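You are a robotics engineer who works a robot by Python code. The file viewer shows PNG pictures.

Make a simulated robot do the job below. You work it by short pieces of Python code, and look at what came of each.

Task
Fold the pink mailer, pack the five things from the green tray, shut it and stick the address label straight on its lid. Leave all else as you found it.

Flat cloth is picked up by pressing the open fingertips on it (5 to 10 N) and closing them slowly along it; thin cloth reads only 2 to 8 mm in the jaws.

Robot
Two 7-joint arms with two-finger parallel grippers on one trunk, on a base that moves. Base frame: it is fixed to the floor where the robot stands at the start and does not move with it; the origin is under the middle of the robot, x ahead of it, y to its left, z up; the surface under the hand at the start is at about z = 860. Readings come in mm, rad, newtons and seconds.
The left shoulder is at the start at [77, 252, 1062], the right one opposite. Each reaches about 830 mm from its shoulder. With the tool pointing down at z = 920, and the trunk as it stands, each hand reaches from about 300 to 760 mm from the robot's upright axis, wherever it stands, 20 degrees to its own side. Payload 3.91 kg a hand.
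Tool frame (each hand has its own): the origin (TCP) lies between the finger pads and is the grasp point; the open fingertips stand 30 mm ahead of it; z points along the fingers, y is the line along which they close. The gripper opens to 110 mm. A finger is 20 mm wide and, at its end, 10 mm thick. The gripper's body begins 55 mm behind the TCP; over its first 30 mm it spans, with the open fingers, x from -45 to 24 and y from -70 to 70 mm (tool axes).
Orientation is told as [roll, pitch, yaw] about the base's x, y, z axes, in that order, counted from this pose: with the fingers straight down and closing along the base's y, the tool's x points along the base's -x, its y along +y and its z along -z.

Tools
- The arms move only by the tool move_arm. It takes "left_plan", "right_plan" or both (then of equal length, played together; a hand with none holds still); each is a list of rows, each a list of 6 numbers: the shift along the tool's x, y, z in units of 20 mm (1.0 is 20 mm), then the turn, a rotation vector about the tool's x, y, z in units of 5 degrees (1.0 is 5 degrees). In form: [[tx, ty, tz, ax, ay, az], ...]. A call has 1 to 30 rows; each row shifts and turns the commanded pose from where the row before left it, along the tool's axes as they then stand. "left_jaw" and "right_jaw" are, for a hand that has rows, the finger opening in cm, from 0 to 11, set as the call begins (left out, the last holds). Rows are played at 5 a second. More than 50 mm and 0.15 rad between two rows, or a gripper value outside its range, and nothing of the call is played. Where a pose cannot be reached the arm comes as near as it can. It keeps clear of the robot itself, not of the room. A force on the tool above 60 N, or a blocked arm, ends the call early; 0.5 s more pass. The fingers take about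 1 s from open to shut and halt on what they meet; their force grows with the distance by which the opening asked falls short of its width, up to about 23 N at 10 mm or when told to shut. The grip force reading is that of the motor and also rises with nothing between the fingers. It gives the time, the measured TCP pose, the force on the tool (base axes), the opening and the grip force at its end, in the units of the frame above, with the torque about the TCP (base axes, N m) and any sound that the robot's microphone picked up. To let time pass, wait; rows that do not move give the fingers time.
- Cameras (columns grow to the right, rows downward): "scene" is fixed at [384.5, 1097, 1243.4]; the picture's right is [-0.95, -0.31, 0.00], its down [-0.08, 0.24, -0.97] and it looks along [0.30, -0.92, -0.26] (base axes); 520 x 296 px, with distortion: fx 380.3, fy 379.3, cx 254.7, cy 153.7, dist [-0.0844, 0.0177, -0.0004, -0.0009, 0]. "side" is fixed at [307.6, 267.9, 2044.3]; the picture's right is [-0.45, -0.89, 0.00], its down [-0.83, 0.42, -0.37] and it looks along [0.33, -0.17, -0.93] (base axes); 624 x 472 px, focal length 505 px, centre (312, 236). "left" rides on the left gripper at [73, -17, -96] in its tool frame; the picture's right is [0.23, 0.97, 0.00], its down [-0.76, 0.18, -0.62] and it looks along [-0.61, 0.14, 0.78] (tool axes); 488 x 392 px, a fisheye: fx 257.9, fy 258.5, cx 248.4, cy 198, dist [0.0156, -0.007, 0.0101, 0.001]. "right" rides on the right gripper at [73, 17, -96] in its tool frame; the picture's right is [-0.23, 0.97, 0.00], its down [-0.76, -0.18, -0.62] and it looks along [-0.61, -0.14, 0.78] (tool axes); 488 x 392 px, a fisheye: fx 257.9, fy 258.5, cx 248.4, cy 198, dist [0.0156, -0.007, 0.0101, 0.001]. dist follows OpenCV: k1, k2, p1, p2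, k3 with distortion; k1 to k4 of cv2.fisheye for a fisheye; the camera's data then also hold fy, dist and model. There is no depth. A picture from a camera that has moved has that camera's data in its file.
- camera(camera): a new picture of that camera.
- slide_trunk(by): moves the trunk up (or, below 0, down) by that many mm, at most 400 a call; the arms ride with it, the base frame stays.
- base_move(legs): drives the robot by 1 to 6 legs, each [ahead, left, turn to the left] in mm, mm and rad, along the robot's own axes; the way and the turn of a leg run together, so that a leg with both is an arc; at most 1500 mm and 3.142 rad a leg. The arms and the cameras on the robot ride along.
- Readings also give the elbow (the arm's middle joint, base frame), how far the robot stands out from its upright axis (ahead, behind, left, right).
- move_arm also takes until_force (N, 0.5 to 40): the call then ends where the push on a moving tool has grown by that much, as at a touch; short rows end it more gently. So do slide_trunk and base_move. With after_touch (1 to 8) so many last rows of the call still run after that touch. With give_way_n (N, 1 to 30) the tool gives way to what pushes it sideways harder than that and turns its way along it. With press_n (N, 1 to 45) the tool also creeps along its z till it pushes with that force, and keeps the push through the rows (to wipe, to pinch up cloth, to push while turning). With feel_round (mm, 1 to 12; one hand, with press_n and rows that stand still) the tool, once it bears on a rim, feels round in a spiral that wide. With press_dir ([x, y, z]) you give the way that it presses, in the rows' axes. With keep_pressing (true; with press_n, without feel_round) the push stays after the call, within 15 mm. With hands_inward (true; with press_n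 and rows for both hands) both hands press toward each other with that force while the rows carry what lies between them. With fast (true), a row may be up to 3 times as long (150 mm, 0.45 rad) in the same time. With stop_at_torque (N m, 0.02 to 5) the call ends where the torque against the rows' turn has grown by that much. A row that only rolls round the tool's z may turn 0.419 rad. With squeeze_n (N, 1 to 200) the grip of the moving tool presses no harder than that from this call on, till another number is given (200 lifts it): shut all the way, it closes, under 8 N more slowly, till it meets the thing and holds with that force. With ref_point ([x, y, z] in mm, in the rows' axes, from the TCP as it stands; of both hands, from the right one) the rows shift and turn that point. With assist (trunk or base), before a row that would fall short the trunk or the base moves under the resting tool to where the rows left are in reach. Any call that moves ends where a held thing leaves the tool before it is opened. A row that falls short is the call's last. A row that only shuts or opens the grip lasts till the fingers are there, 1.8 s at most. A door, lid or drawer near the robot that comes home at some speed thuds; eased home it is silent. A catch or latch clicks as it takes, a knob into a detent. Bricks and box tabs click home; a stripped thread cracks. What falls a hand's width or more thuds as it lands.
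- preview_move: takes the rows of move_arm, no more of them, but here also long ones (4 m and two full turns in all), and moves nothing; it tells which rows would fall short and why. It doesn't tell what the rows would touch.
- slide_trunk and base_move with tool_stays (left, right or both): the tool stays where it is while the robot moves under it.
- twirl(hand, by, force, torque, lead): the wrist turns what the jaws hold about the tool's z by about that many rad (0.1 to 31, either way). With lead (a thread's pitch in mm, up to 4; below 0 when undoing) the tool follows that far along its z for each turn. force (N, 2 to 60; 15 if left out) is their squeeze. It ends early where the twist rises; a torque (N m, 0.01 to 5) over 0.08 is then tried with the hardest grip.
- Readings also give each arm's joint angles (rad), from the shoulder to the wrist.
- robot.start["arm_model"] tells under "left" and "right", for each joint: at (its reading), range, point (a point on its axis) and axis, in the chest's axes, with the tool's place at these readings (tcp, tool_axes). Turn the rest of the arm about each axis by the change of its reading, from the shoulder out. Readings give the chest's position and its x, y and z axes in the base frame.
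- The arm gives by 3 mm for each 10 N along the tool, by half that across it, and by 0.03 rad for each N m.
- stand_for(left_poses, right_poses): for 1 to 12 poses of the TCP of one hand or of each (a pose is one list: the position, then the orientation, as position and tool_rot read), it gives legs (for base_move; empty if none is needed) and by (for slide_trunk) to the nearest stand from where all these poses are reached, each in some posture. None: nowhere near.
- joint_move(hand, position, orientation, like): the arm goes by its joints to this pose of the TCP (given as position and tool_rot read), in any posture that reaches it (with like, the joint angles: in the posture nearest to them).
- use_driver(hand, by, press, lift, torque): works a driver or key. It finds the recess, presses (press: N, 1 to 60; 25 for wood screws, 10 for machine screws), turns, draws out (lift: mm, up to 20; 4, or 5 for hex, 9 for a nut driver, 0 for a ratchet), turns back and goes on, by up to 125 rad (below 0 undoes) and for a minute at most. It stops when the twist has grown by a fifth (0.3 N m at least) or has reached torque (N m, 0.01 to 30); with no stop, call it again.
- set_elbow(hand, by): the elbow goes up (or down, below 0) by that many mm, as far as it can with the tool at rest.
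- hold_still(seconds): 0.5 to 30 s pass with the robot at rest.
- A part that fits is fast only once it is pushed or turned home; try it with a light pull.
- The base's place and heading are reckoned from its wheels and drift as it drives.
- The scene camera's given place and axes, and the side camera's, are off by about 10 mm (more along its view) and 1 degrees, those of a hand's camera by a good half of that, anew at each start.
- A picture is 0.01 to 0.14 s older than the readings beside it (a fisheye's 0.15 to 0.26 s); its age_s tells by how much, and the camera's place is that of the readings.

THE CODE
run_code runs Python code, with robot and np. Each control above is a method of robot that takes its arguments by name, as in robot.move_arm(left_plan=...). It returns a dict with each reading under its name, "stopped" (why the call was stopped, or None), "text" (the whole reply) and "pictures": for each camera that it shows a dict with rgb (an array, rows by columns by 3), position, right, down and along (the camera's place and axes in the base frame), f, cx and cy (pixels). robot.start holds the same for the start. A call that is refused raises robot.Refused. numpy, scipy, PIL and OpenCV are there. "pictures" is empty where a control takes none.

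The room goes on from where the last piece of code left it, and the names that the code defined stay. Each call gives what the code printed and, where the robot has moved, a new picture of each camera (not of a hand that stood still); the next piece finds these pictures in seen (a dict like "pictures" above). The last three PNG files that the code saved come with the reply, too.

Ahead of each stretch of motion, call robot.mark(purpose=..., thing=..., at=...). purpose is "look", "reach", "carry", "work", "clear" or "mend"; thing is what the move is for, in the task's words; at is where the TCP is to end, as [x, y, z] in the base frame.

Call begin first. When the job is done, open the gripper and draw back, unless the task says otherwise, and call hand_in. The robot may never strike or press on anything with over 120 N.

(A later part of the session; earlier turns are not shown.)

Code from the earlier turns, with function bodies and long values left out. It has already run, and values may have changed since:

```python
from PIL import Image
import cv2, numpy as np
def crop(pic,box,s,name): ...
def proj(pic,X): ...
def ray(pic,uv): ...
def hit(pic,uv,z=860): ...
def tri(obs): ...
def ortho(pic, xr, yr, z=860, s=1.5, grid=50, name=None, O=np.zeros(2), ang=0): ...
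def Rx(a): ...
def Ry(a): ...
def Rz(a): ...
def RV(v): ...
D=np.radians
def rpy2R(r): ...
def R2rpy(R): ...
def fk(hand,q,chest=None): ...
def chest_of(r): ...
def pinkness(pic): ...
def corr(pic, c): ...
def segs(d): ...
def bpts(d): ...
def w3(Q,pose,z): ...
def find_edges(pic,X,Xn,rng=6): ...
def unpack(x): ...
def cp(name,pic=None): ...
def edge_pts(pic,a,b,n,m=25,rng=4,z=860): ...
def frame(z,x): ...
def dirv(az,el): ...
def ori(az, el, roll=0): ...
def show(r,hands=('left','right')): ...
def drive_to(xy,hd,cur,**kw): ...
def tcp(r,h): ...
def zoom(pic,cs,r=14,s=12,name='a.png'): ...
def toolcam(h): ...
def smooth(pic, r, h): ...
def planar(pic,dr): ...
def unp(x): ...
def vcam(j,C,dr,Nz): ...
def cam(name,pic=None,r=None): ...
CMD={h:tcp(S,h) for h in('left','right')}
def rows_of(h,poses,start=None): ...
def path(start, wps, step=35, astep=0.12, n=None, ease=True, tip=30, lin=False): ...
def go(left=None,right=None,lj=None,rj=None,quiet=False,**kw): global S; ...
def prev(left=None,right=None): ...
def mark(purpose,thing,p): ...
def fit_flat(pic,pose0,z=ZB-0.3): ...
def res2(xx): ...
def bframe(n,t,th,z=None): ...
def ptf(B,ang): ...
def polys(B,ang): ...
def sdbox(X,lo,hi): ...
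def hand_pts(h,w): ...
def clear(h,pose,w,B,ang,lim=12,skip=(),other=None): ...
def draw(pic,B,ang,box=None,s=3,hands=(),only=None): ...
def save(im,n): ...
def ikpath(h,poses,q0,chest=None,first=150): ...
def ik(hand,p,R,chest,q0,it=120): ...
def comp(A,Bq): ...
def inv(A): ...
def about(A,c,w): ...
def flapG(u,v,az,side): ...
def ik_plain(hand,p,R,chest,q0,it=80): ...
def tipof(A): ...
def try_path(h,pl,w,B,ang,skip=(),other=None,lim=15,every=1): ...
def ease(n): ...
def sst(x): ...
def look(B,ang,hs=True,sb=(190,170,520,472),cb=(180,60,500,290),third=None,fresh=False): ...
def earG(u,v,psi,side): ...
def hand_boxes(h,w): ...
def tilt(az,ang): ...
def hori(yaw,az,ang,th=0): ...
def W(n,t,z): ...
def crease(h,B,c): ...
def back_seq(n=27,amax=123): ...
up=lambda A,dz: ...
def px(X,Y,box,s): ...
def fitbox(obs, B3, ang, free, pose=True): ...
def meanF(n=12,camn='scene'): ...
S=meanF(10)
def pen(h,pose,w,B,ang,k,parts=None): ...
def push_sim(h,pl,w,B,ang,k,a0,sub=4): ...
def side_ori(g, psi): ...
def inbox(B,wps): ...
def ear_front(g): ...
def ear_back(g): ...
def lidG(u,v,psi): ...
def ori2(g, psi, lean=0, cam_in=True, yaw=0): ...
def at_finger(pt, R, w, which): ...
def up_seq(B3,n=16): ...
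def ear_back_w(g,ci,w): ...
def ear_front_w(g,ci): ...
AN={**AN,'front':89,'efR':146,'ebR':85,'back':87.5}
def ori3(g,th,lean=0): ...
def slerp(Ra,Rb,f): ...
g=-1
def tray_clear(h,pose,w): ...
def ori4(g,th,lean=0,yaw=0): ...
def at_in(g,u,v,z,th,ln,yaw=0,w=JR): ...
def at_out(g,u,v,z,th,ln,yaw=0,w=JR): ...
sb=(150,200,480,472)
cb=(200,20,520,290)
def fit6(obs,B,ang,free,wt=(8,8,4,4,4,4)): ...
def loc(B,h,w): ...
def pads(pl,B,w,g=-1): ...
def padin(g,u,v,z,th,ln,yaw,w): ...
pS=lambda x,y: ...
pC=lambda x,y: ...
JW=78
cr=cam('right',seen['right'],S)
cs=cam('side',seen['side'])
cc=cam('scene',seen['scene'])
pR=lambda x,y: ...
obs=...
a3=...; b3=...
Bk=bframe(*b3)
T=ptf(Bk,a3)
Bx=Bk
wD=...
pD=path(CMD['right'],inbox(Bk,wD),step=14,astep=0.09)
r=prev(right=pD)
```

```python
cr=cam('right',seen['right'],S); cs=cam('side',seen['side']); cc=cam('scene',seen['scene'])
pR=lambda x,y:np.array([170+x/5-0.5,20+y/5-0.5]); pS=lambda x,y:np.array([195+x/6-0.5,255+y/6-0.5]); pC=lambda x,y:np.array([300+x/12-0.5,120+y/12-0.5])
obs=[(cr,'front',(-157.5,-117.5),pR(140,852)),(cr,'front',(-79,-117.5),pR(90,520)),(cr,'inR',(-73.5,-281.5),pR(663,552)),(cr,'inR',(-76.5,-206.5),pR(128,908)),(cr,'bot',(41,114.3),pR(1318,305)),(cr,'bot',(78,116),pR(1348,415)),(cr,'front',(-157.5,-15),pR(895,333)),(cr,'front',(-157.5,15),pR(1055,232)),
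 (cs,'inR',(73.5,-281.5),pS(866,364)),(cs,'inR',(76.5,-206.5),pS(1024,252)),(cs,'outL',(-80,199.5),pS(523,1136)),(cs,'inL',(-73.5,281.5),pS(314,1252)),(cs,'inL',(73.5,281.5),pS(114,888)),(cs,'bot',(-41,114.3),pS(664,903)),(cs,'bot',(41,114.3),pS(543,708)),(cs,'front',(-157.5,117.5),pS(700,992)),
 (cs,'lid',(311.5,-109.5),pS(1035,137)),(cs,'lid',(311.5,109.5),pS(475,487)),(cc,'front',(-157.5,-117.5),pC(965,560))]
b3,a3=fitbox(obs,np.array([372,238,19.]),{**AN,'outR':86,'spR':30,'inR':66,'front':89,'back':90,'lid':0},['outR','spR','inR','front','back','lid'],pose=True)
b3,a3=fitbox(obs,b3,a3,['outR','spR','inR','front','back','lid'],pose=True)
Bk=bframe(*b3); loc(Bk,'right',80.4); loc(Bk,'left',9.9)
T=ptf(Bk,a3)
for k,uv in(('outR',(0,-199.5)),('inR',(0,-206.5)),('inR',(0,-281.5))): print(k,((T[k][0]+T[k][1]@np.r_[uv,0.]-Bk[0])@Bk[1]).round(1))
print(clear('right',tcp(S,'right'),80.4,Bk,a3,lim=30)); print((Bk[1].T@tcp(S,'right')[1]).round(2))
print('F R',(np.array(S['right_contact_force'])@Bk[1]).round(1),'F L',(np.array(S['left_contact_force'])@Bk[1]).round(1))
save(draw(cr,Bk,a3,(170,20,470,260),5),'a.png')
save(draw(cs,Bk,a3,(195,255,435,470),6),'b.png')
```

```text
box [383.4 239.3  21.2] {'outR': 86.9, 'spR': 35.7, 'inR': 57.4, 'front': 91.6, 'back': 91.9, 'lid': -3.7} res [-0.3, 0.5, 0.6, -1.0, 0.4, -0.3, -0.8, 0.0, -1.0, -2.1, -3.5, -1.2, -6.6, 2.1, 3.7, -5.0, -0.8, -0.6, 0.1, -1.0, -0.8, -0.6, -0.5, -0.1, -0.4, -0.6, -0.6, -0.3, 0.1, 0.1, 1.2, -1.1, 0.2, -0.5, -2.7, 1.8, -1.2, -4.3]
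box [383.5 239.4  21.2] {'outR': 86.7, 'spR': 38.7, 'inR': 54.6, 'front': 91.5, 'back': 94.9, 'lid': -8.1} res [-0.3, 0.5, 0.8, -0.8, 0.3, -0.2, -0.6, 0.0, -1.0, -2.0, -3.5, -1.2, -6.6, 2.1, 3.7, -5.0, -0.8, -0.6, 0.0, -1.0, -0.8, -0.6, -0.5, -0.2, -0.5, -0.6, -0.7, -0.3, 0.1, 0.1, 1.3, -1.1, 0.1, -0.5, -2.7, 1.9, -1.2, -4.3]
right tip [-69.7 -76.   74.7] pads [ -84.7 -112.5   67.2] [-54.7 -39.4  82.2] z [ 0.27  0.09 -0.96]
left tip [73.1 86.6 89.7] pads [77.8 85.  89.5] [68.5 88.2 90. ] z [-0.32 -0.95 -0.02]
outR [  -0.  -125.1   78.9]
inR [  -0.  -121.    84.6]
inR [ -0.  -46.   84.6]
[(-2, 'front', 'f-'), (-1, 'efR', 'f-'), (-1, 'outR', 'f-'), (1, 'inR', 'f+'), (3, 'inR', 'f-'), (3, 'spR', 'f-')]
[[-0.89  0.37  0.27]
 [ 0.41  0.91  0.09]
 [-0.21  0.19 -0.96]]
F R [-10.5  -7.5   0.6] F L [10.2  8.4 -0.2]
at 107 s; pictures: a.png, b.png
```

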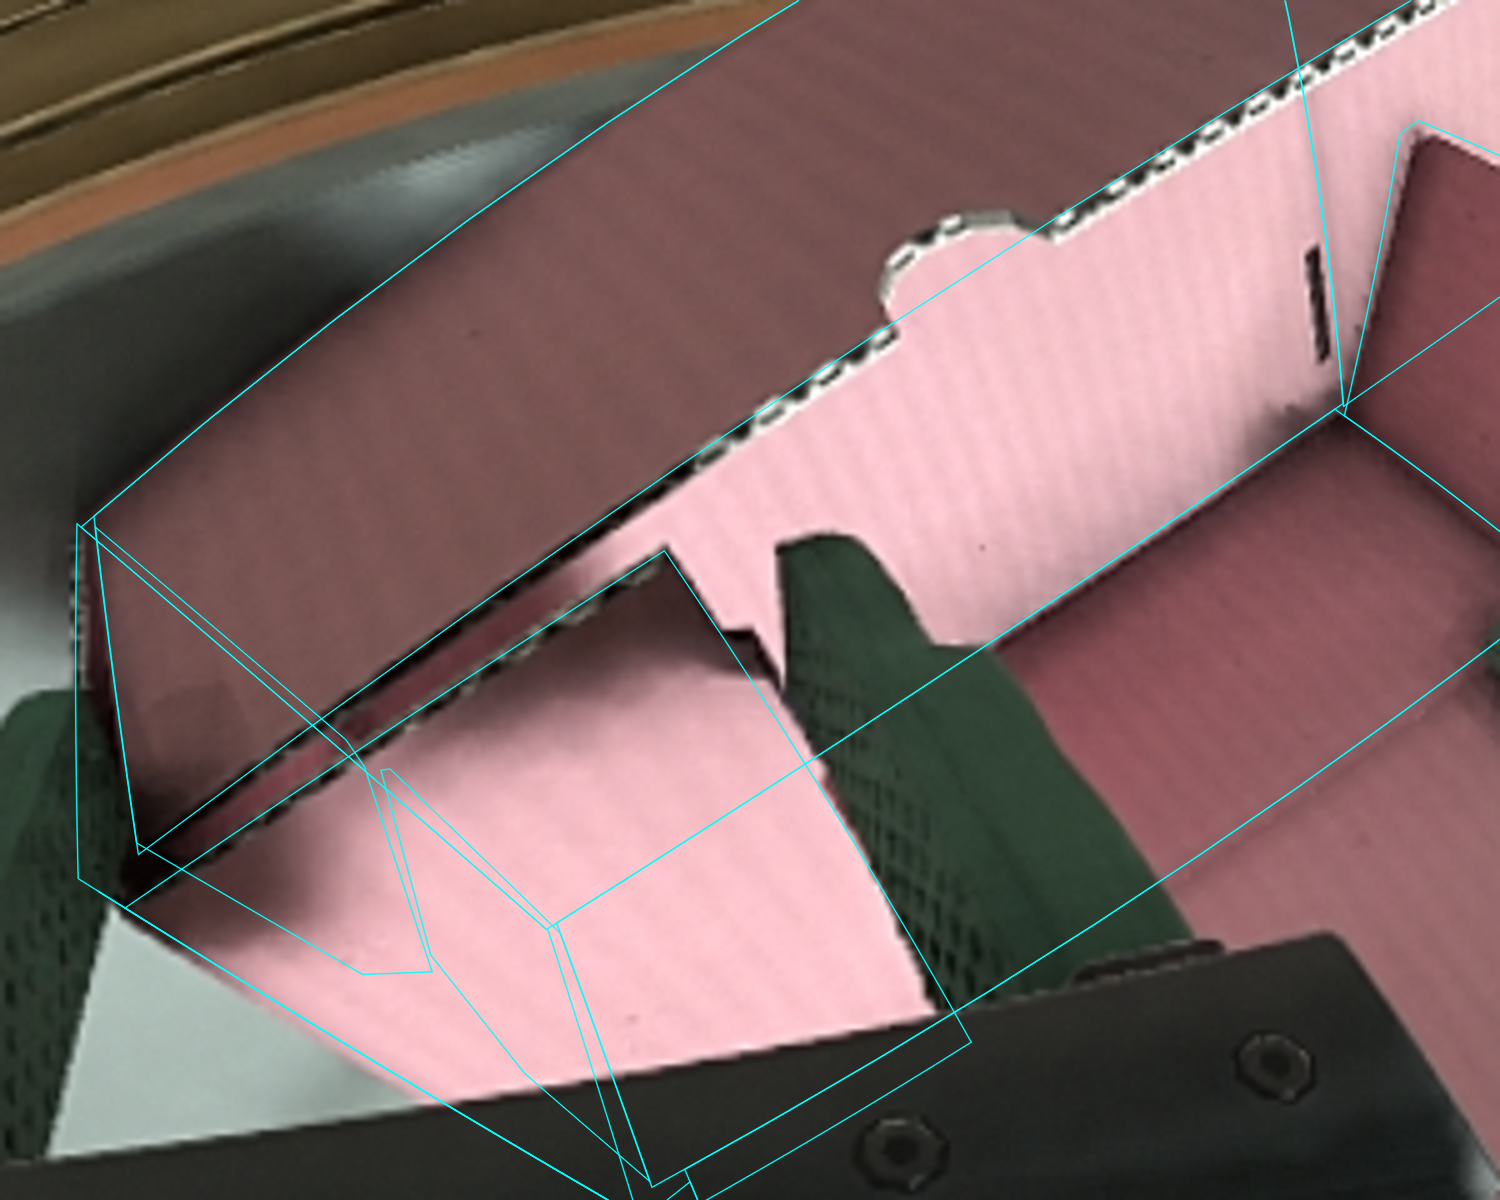

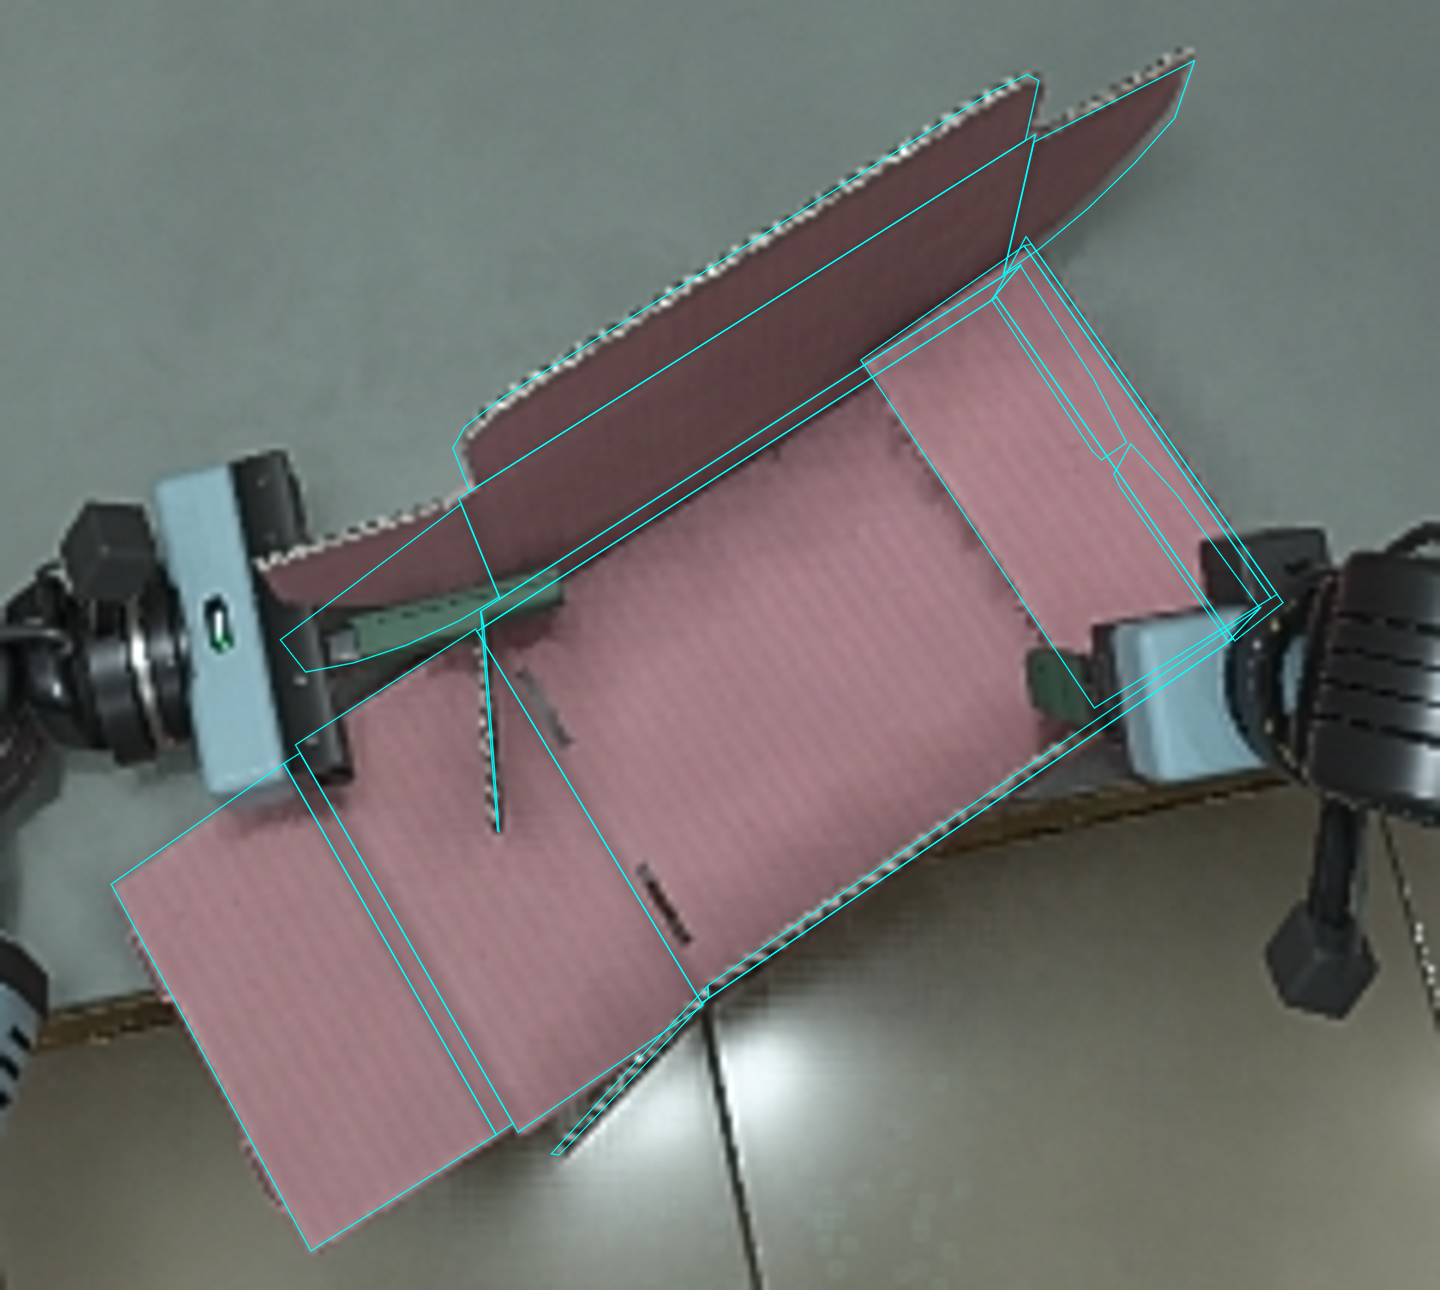

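```python
Bold=bframe(327.9,254,-0.2); Bx=bframe(383.5,239.4,21.0)
Lrel=comp(inv(Bold),CMD['left']); print(Lrel[0].round(1),Lrel[1].round(2))
Lnew=comp(Bx,(Lrel[0]+[-4,0,0],Lrel[1]))
pL=path(CMD['left'],[tipof(Lnew)],n=7)
AN.update(front=87,back=87,outR=52,spR=15,inR=45,lid=0,ebR=85,efR=88)
Rn=Bx[1].T@CMD['right'][1]; Re=ori4(g,44,20,0)
wE=[((-80,-80,90),Rn),((-80,-98,150),slerp(Rn,Re,0.2)),((-35,-155,180),slerp(Rn,Re,0.55)),((18,-212,168),slerp(Rn,Re,0.9)),((30,-222,140),Re)]
pE=[CMD['right']]*5+path(CMD['right'],inbox(Bx,wE),step=28,astep=0.10)
try_path('right',pE[5:],JW,Bx,AN,lim=20,other=('left',Lnew,2))
try_path('left',pL,3,Bx,AN,lim=10,skip=(('lid','f'),('dustL','f')))
r=prev(left=pL,right=pE)
```

```text
[ 88.4 115.3  93.8] [[ 0.04 -1.    0.  ]
 [-0.02 -0.   -1.  ]
 [ 1.    0.04 -0.02]]
0 [342. 142. 943.] [ 1.7  0.6 -1.3  1.8  1.3 -1.4  1.2] 0.0 0.59 [(-3, 'efR', 'f-'), (-3, 'front', 'f-'), (16, 'front', 'f+')]
1 [338. 134. 957.] [ 1.8  0.7 -1.4  1.9  1.3 -1.4  1.2] 0.0 0.63 [(10, 'front', 'f-'), (12, 'efR', 'f-')]
2 [340. 128. 982.] [ 1.8  0.7 -1.4  1.9  1.4 -1.3  1.2] 0.0 0.65 [(19, 'inR', 'f-')]
3 [ 343.  122. 1006.] [ 1.9  0.7 -1.4  1.9  1.5 -1.3  1.1] 0.0 0.66 [(11, 'inR', 'f-')]
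4 [ 351.  112. 1021.] [ 1.9  0.8 -1.4  1.8  1.6 -1.3  1. ] 0.0 0.69 [(9, 'inR', 'f-')]
5 [ 370.  101. 1033.] [ 1.8  0.8 -1.3  1.7  1.6 -1.3  0.9] 0.0 0.72 [(19, 'inR', 'f-')]
6 [ 394.   88. 1040.] [ 1.8  0.8 -1.3  1.6  1.7 -1.3  0.7] 0.0 0.72 []
7 [ 416.   77. 1041.] [ 1.8  0.8 -1.2  1.5  1.8 -1.3  0.5] 0.0 0.71 []
8 [ 440.   65. 1039.] [ 1.8  0.7 -1.2  1.3  1.8 -1.3  0.4] 0.0 0.68 []
9 [ 463.   54. 1034.] [ 1.7  0.7 -1.1  1.1  1.9 -1.4  0.2] 0.0 0.64 []
10 [ 479.   47. 1027.] [ 1.7  0.6 -1.1  0.9  1.9 -1.4  0.1] 0.0 0.59 []
11 [ 488.   44. 1011.] [ 1.7  0.5 -1.   0.8  1.9 -1.4 -0. ] 0.0 0.56 []
12 [ 491.   43. 1001.] [ 1.7  0.5 -1.   0.8  1.9 -1.5 -0.1] 0.0 0.55 []
0 [418. 340. 955.] [ 1.3  0.5 -1.   1.  -0.5  1.2 -1.7] 0.0 0.82 [(0, 'dustL', 'body'), (4, 'back', 'f-'), (5, 'back', 'F-')]
1 [420. 341. 955.] [ 1.3  0.5 -1.   1.  -0.5  1.1 -1.7] 0.0 0.89 [(1, 'dustL', 'body'), (4, 'back', 'f-'), (5, 'back', 'F-')]
2 [423. 343. 955.] [ 1.2  0.6 -1.   1.1 -0.5  1.  -1.6] 0.0 0.96 [(1, 'dustL', 'body'), (4, 'back', 'f-'), (5, 'back', 'F-')]
3 [426. 345. 955.] [ 1.2  0.6 -1.   1.2 -0.6  0.9 -1.6] 0.0 0.99 [(2, 'dustL', 'body'), (4, 'back', 'f-'), (5, 'back', 'F-')]
4 [429. 347. 955.] [ 1.2  0.6 -0.9  1.3 -0.6  0.8 -1.6] 0.0 1.01 [(3, 'dustL', 'body'), (4, 'back', 'f-'), (5, 'back', 'F+')]
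5 [431. 349. 955.] [ 1.1  0.6 -0.9  1.3 -0.6  0.7 -1.6] 0.0 1.02 [(3, 'dustL', 'body'), (5, 'back', 'F+'), (5, 'back', 'F-')]
6 [432. 349. 955.] [ 1.1  0.6 -0.9  1.3 -0.6  0.7 -1.6] 0.0 1.02 [(4, 'dustL', 'body'), (5, 'back', 'F+'), (5, 'back', 'F-')]
every row is in reach
at 107 s; pictures: scene, side
```

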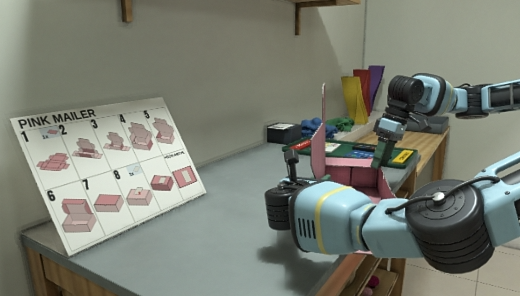

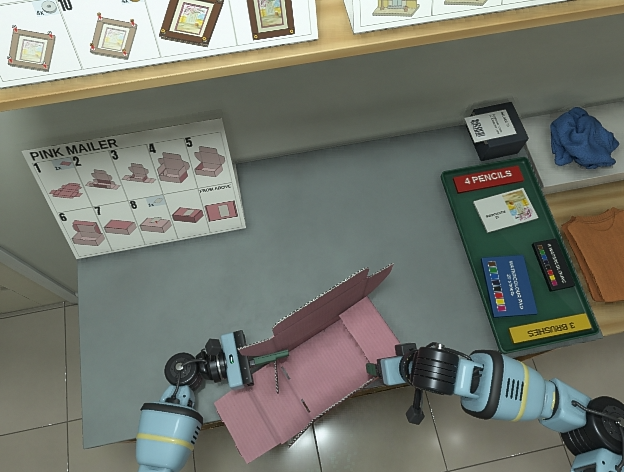

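```python
mark('mend','right side wall of the pink mailer',pE[-1][0])
go(left=pL,right=pE)
look(Bx,AN,third='right',fresh=True,sb=(150,200,480,472),cb=cb)
```

```text
left off plan [-0.3  1.7 -4. ] 0.51
right off plan [ 0.2 -1.3  0.2] 0.06
t 111.6 stopped None
  left [500.8 264.2 951.1] [ 66.9  86.8 163.8] F [-0.1, -0.5, -0.5] T [-0.04, 0.06, 0.0] w 2.4 g 22.7 q [ 1.17  0.66 -1.01  1.34 -0.48  0.67 -1.66]
  right [ 478.6 -100.9 1021.8] [ 45.8 -14.2  -7.3] F [1.3, -1.2, -0.5] T [0.0, -0.03, -0.01] w 77.9 g 0.1 q [ 1.65  0.49 -0.87  0.76  1.78 -1.5  -0.05]
  > left joints allow a turn about the tool's z of: [1.571, -5.585]
  > right joints allow a turn about the tool's z of: [3.142, -2.967]
at 112 s; pictures: scene, right, left, side, a.png, b.png, c.png
```

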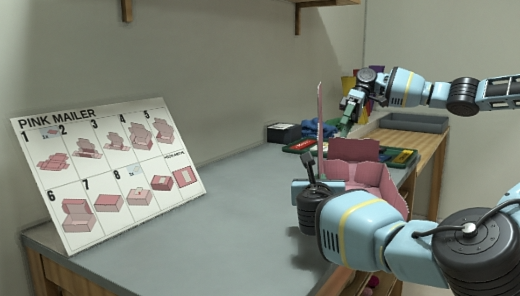

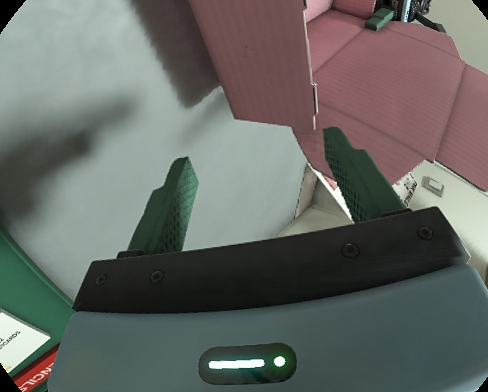

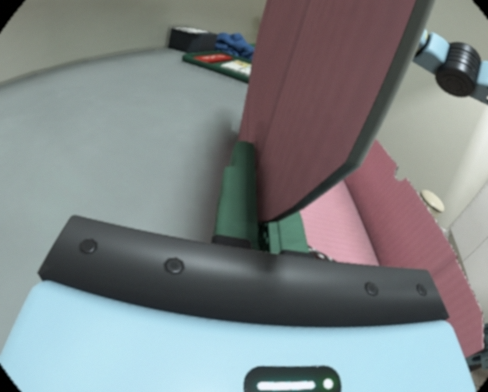

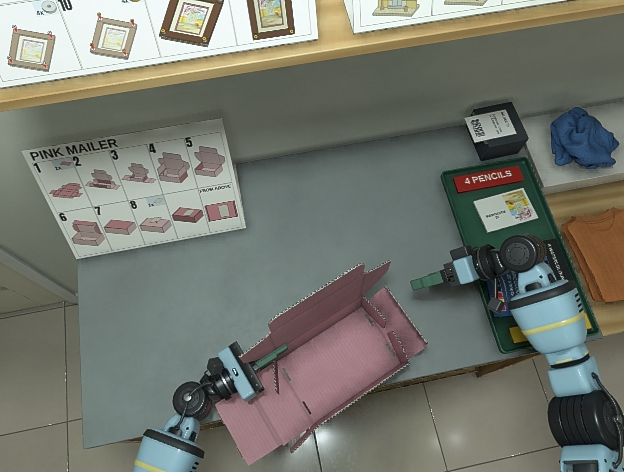

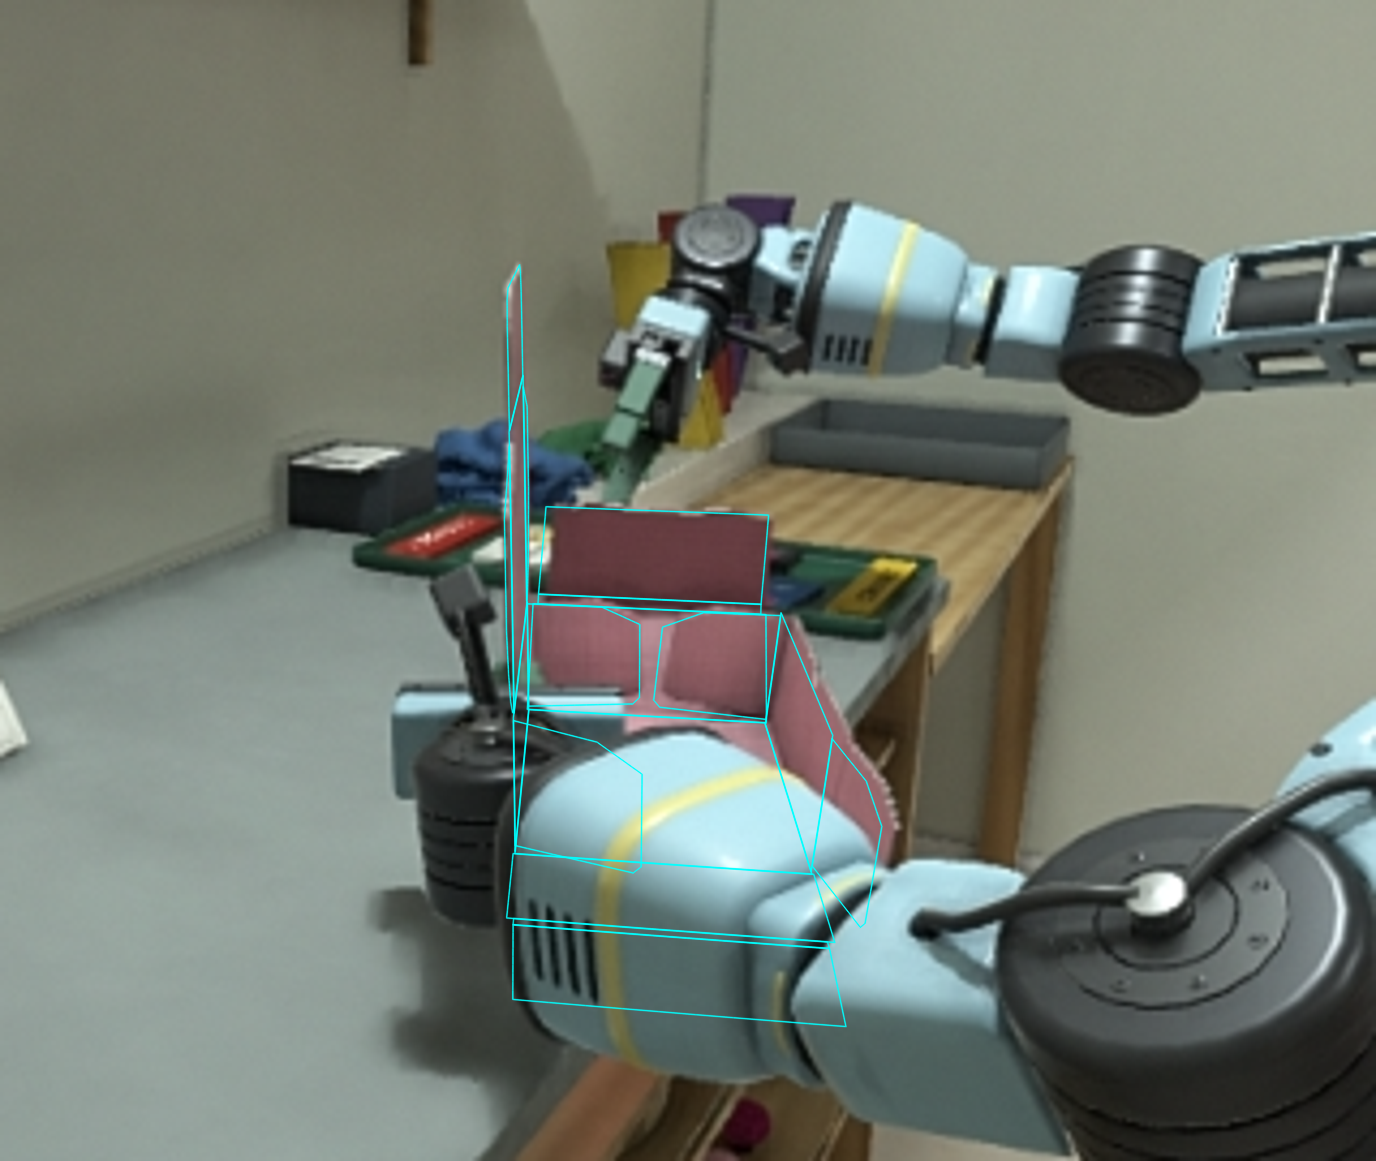

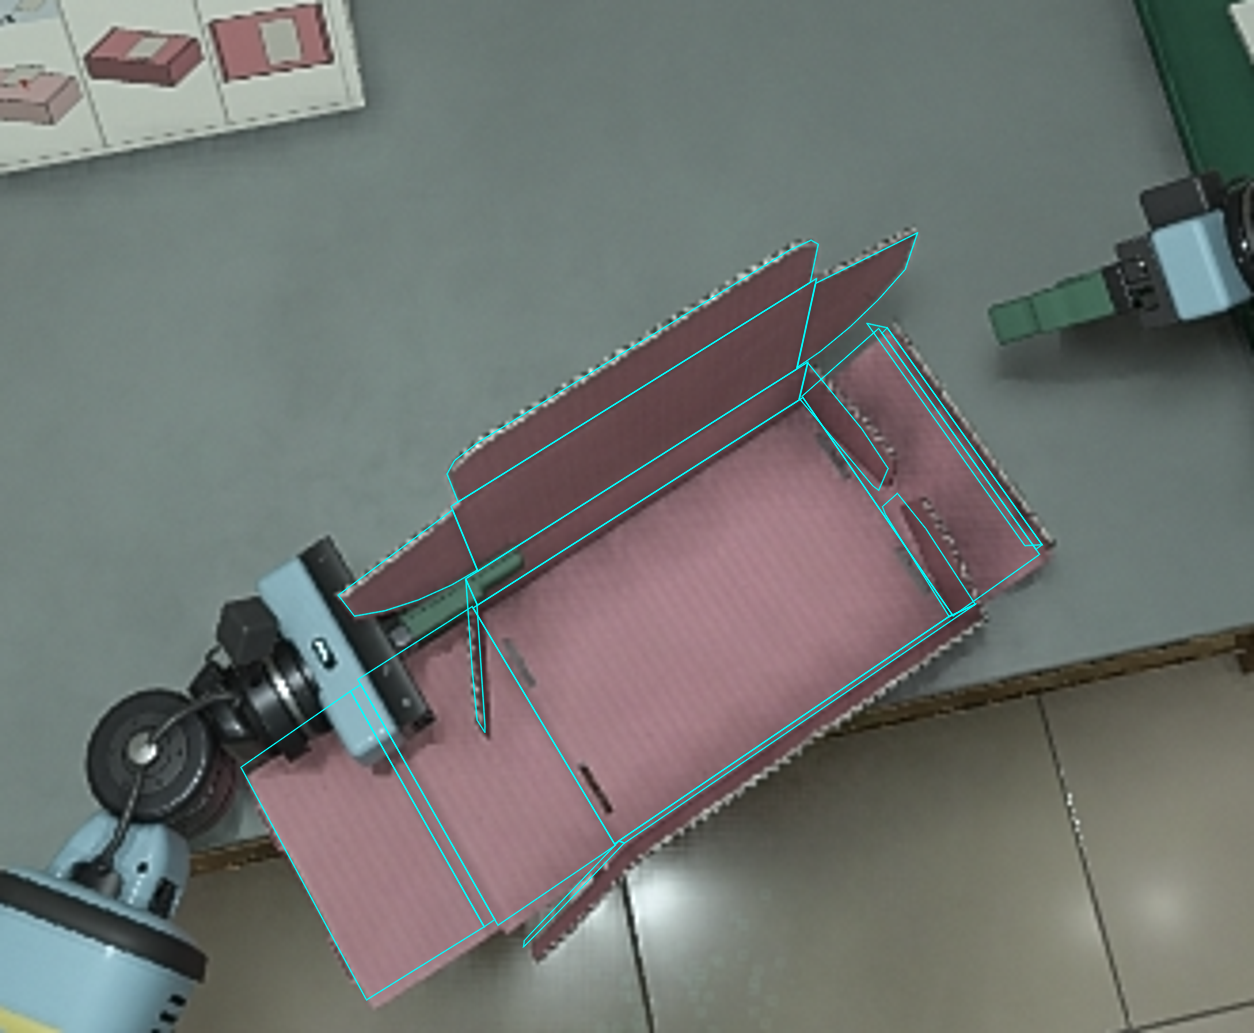

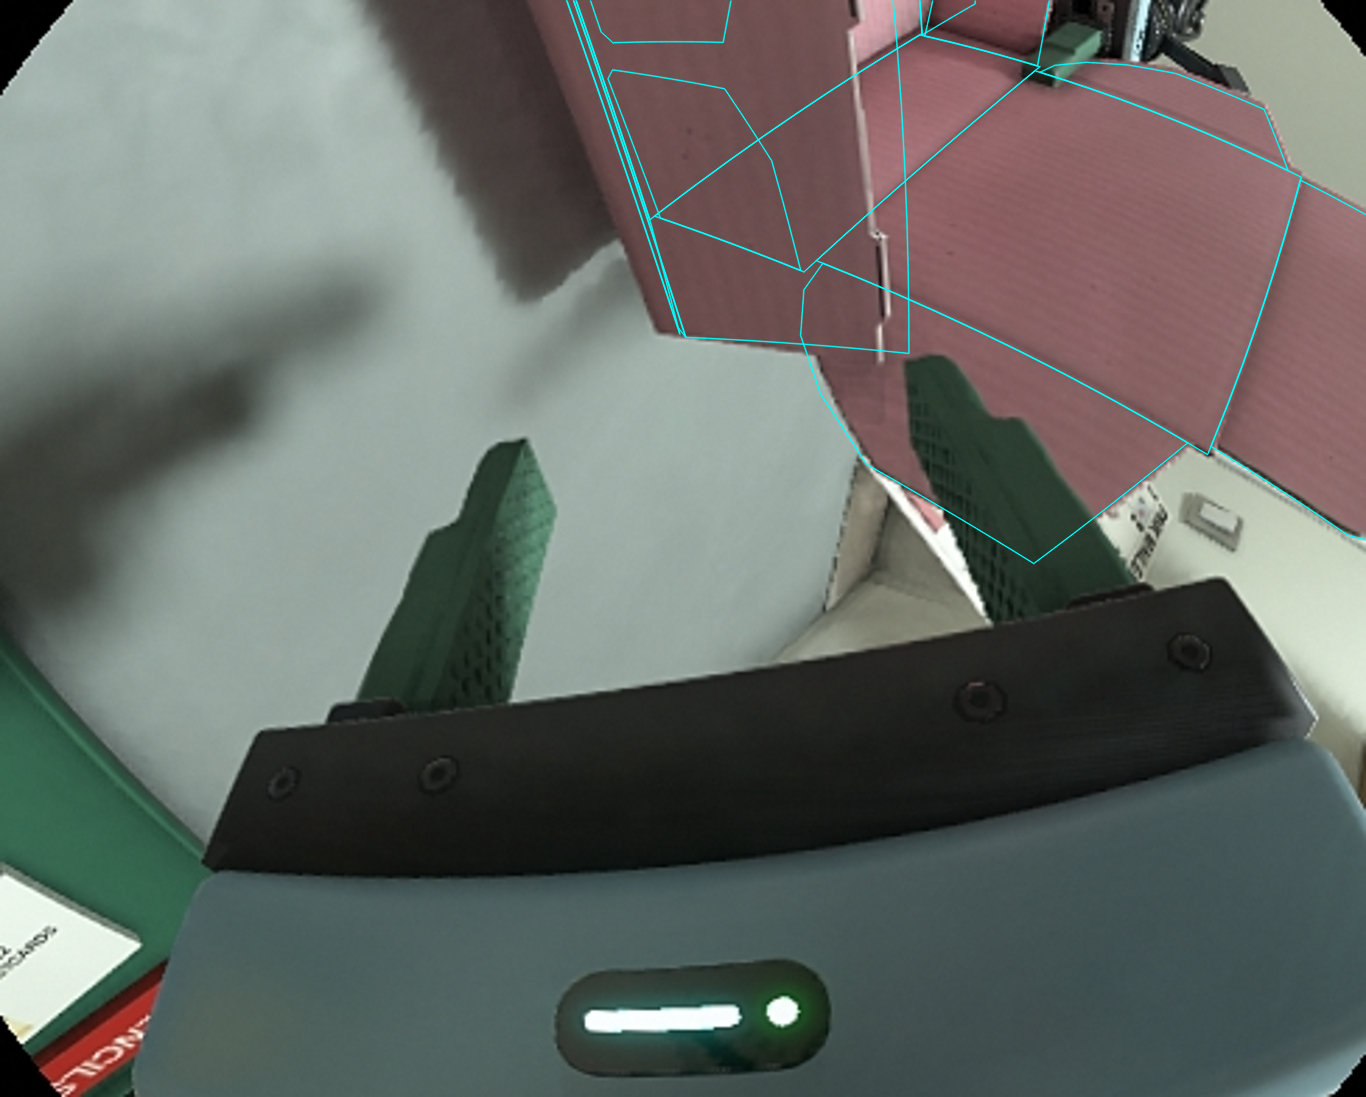

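```python
cr=cam('right',seen['right'],S); cs=cam('side',seen['side']); cc=cam('scene',seen['scene'])
q28=lambda x,y:np.array([x,y])/2.8-0.5
obs=[(cr,'inR',(73.5,-281.5),q28(880,362)),(cr,'inR',(76.5,-206.5),q28(664,333)),(cr,'bot',(78,116),q28(924,37)),(cr,'lid',(311.5,-109.5),q28(1212,452)),
 (cs,'inR',(73.5,-281.5),px(893,325,sb,3.8)),(cs,'inR',(-73.5,-281.5),px(1052,546,sb,3.8)),(cs,'front',(-157.5,-117.5),px(985,620,sb,3.8)),(cs,'outL',(-80,199.5),px(505,932,sb,3.8)),(cs,'inL',(-73.5,281.5),px(374,1007,sb,3.8)),(cs,'bot',(-41,114.3),px(596,789,sb,3.8)),(cs,'bot',(41,114.3),px(519,663,sb,3.8)),(cs,'bot',(41,-114.3),px(835,457,sb,3.8)),
 (cs,'efR',(-139,-192.5),px(924,502,sb,3.8)),(cs,'ebR',(139,-192.5),px(894,465,sb,3.8)),(cs,'back',(157,-117.5),px(809,364,sb,3.8)),(cs,'lid',(311.5,-109.5),px(817,278,sb,3.8)),
 (cc,'inR',(73.5,-281.5),px(553,508,cb,4.3)),(cc,'inR',(-73.5,-281.5),px(770,517,cb,4.3)),(cc,'front',(-157.5,-117.5),px(792,618,cb,4.3))]
b3,a3=fitbox(obs,np.array([380.5,239.4,21]),{**AN,'outR':48,'spR':15,'inR':45,'front':82,'back':85,'efR':80},['outR','spR','inR','front','back','efR','ebR','lid'])
Bk=bframe(*b3)
# palm edge seen by the hand camera, taken to lie at tool x = 24
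p,R=tcp(S,'right')
for q in((257,733),(700,665),(1224,577)):
    o,d=ray(cr,q28(*q)) if isinstance(ray(cr,q28(*q)),tuple) else (np.array(cr['position']),ray(cr,q28(*q)))
    o=(o-p)@R; d=d@R; s=(24-o[0])/d[0]; print('palm edge',(o+s*d).round(1))
for q in((525,439),(555,513),(906,361),(912,440)):
    o,d=ray(cr,q28(*q)) if isinstance(ray(cr,q28(*q)),tuple) else (np.array(cr['position']),ray(cr,q28(*q)))
    o=(o-p)@R; d=d@R; s=(30-o[2])/d[2]; print('tip corner',(o+s*d).round(1))
```

```text
box [378.9 237.3  21. ] {'outR': 46.5, 'spR': 25.6, 'inR': 34.6, 'front': 82.9, 'back': 84.2, 'efR': 80.7, 'ebR': 82.6, 'lid': 2.9} res [0.3, 0.2, -1.0, -0.3, -2.2, -3.7, -1.4, -0.1, -1.1, -1.3, -1.3, -1.2, 0.5, -0.1, -0.6, 0.2, -0.7, 0.2, -0.8, -0.7, 0.1, 0.2, -0.2, 0.6, -0.4, -1.2, 0.2, 0.2, -0.0, -0.2, 0.3, 0.6, 0.0, -0.4, 0.8, -0.6, 1.1, -1.0]
palm edge [ 24.  -52.8 -58.6]
palm edge [ 24.    1.4 -56.7]
palm edge [ 24.   54.1 -58.5]
tip corner [  8.8 -40.7  30. ]
tip corner [-11.1 -40.9  30. ]
tip corner [ 8.7 40.5 30. ]
tip corner [-10.1  40.3  30. ]
at 112 s; pictures: none, as the robot has not moved
```

```python
Bx=Bk; AN.update({k:round(float(a3[k]),1) for k in('outR','spR','inR','front','back','efR','ebR','lid')})
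JS=46
def sup(g,u,v,z,th,ln,w=JS):
    # tip centre at u; the outer pad's innermost corner at (g*v, z)
    R=ori3(g,th,ln); off=g*R[:,1]*(w/2)+10*R[:,0]*(1 if abs(th*ln)>1e-6 else 0)
    return (np.array([u,g*v-off[1],z-off[2]]),R)
wF=[((4,-216,108),ori3(g,49,52)),sup(g,-20,216,53,52,80)]
wG=[sup(g,-20,170,58,52,80),sup(g,-19,126,61,52,80),sup(g,-10,119.5,61,52,80),sup(g,12,118.5,61,52,80)]
pF=path(CMD['right'],inbox(Bx,wF),step=25,astep=0.12); pG=path(pF[-1],inbox(Bx,wG),step=13,astep=0.1)
try_path('right',pF,JS,Bx,AN,lim=20,other=('left',CMD['left'],2)); pads(pG,Bx,JS)
try_path('right',pG,JS,Bx,{**AN,'front':78,'outR':90,'efR':90,'ebR':90},lim=20,skip=(('inR','f'),('outR','f'),('spR','f')))
r=prev(right=pF+pG)
```

```text
0 [489.  42. 999.] [ 1.6  0.5 -0.9  0.8  1.8 -1.4 -0. ] 0.0 0.56 []
1 [485.  42. 995.] [ 1.5  0.6 -0.8  1.   1.8 -1.3  0. ] 0.0 0.66 []
2 [479.  40. 989.] [ 1.4  0.7 -0.8  1.2  1.8 -1.2  0.1] 0.0 0.8 []
3 [473.  39. 984.] [ 1.3  0.7 -0.7  1.3  1.7 -1.1  0.2] 0.0 0.92 []
4 [468.  38. 978.] [ 1.2  0.8 -0.7  1.4  1.7 -1.   0.2] 0.0 1.05 []
5 [462.  37. 971.] [ 1.1  0.8 -0.6  1.5  1.6 -0.8  0.3] 0.0 0.99 []
6 [457.  37. 965.] [ 1.   0.8 -0.6  1.6  1.6 -0.7  0.3] 0.0 0.91 []
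7 [451.  36. 959.] [ 0.9  0.8 -0.6  1.7  1.5 -0.6  0.4] 0.0 0.83 []
8 [446.  35. 952.] [ 0.8  0.8 -0.6  1.7  1.3 -0.4  0.5] 0.0 0.78 [(20, 'inR', 'f+')]
9 [441.  35. 946.] [ 0.7  0.8 -0.5  1.8  1.1 -0.3  0.7] 0.0 0.74 [(17, 'inR', 'f+')]
10 [437.  35. 941.] [ 0.7  0.7 -0.4  1.8  0.9 -0.3  0.7] 0.0 0.71 [(14, 'inR', 'f+'), (17, 'inR', 'F+')]
11 [435.  34. 938.] [ 0.6  0.6 -0.4  1.8  0.9 -0.3  0.8] 0.0 0.71 [(13, 'inR', 'f+'), (16, 'inR', 'F+'), (18, 'table', 'body')]
   out [ -20. -220.   60.] in [ -20. -191.   96.]
   out [ -20. -211.   61.] in [ -20. -182.   97.]
   out [ -20. -198.   62.] in [ -20. -170.   98.]
   out [ -20. -186.   63.] in [ -20. -158.  100.]
   out [ -20. -174.   64.] in [ -20. -146.  101.]
   out [ -20. -162.   65.] in [ -20. -133.  102.]
   out [ -20. -149.   66.] in [ -20. -120.  103.]
   out [ -19. -137.   67.] in [ -19. -109.  103.]
   out [ -13. -128.   67.] in [ -13. -100.  103.]
   out [  -2. -126.   67.] in [ -2. -98. 103.]
   out [   7. -126.   67.] in [  7. -98. 103.]
   out [  12. -126.   67.] in [ 12. -98. 103.]
0 [434.  38. 939.] [ 0.6  0.7 -0.4  1.8  0.8 -0.3  0.9] 0.0 0.7 [(18, 'table', 'body')]
1 [431.  47. 940.] [ 0.6  0.6 -0.4  1.8  0.7 -0.3  0.9] 0.0 0.68 [(19, 'table', 'body')]
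2 [426.  58. 941.] [ 0.6  0.6 -0.4  1.9  0.7 -0.3  0.9] 0.0 0.65 []
3 [422.  69. 943.] [ 0.6  0.6 -0.4  1.9  0.6 -0.4  0.9] 0.0 0.63 []
4 [418.  81. 944.] [ 0.6  0.5 -0.4  1.9  0.6 -0.4  0.9] 0.0 0.61 []
5 [413.  93. 945.] [ 0.6  0.5 -0.4  1.9  0.5 -0.4  0.9] 0.0 0.59 [(19, 'efR', 'F+'), (19, 'efR', 'f+')]
6 [409. 105. 946.] [ 0.5  0.4 -0.4  1.9  0.5 -0.4  0.9] 0.0 0.57 [(15, 'front', 'body'), (16, 'efR', 'body'), (17, 'efR', 'F+')]
7 [405. 115. 946.] [ 0.5  0.4 -0.4  2.   0.5 -0.5  0.9] 0.0 0.56 [(11, 'efR', 'body'), (11, 'efR', 'f-'), (11, 'front', 'body')]
8 [407. 126. 946.] [ 0.6  0.4 -0.4  1.9  0.4 -0.5  1. ] 0.0 0.57 [(2, 'efR', 'f-'), (4, 'efR', 'body'), (4, 'front', 'body')]
9 [417. 132. 946.] [ 0.6  0.4 -0.4  1.9  0.4 -0.5  1. ] 0.0 0.6 [(-8, 'front', 'body'), (-7, 'efR', 'body'), (2, 'efR', 'f-')]
10 [426. 136. 946.] [ 0.6  0.4 -0.4  1.9  0.4 -0.5  1. ] 0.0 0.64 [(-7, 'efR', 'body'), (-7, 'front', 'body'), (-2, 'outR', 'body')]
11 [430. 137. 946.] [ 0.6  0.4 -0.4  1.9  0.4 -0.5  1. ] 0.0 0.65 [(-7, 'efR', 'body'), (-7, 'outR', 'body'), (-5, 'front', 'body')]
every row is in reach
at 112 s; pictures: scene, side
```

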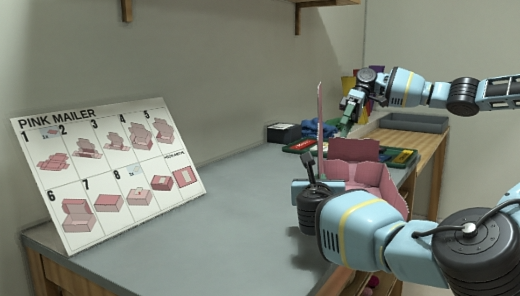

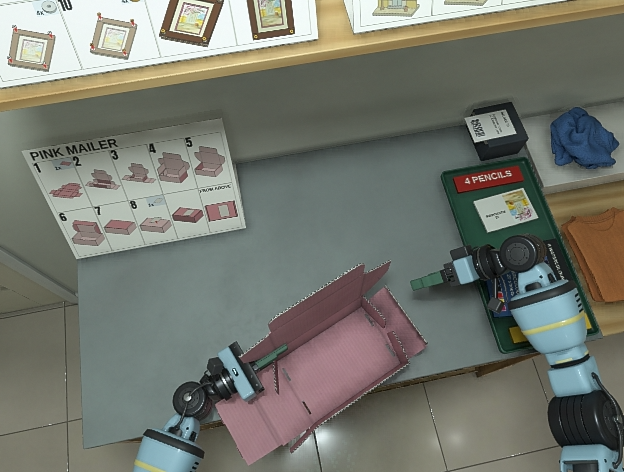

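```python
wG=[sup(g,-20,170,58,52,80),sup(g,-19,126,61,52,80),sup(g,-10,120,61,52,80),sup(g,15,118.5,61,52,80)]
pG=path(pF[-1],inbox(Bx,wG),step=12,astep=0.1)
mark('reach','right side wall of the pink mailer',pF[-1][0])
go(right=pF,rj=JS)
if not S['stopped']:
    mark('work','right side wall and front wall of the pink mailer',pG[-1][0])
    go(right=pG); show(S,('left',))
AN.update(front=89,back=88,outR=90,spR=28,inR=40,efR=90,ebR=90,lid=0)
Bx=(Bk[0]+Bk[1]@[5,2,0],Bk[1]@Rz(D(0.7)))
look(Bx,AN,third='right',fresh=True,sb=sb,cb=cb)
```

```text
right off plan [-0.6  0.1  0.5] 0.19
t 114.4 stopped None
  right [401.2 -80.7 942.2] [ 82.1 -37.2 -70.4] F [-0.8, 0.2, 0.0] T [0.03, 0.01, 0.0] w 45.4 g 0.0 q [ 0.62  0.67 -0.42  1.81  0.8  -0.27  0.84]
  > right joints allow a turn about the tool's z of: [3.142, -6.283]
right off plan [-0.5 -1.9 -0.7] 0.44
t 117.4 stopped None
  right [423.9  18.3 949. ] [ 82.3 -37.7 -70.8] F [-2.0, -4.0, 0.6] T [-0.04, 0.05, -0.13] w 46.1 g 1.2 q [ 0.61  0.32 -0.38  1.86  0.46 -0.48  0.87]
  > right joints allow a turn about the tool's z of: [1.571, -6.283]
t 117.4 stopped None
  left [502.5 266.8 952.2] [ 59.   87.  156.8] F [2.9, 4.6, -0.4] T [0.11, -0.09, 0.34] w 2.7 g 23.0 q [ 1.17  0.67 -1.    1.35 -0.48  0.65 -1.66]
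  > right joints allow a turn about the tool's z of: [1.571, -6.283]
at 117 s; pictures: scene, right, left, side, a.png, b.png, c.png
```

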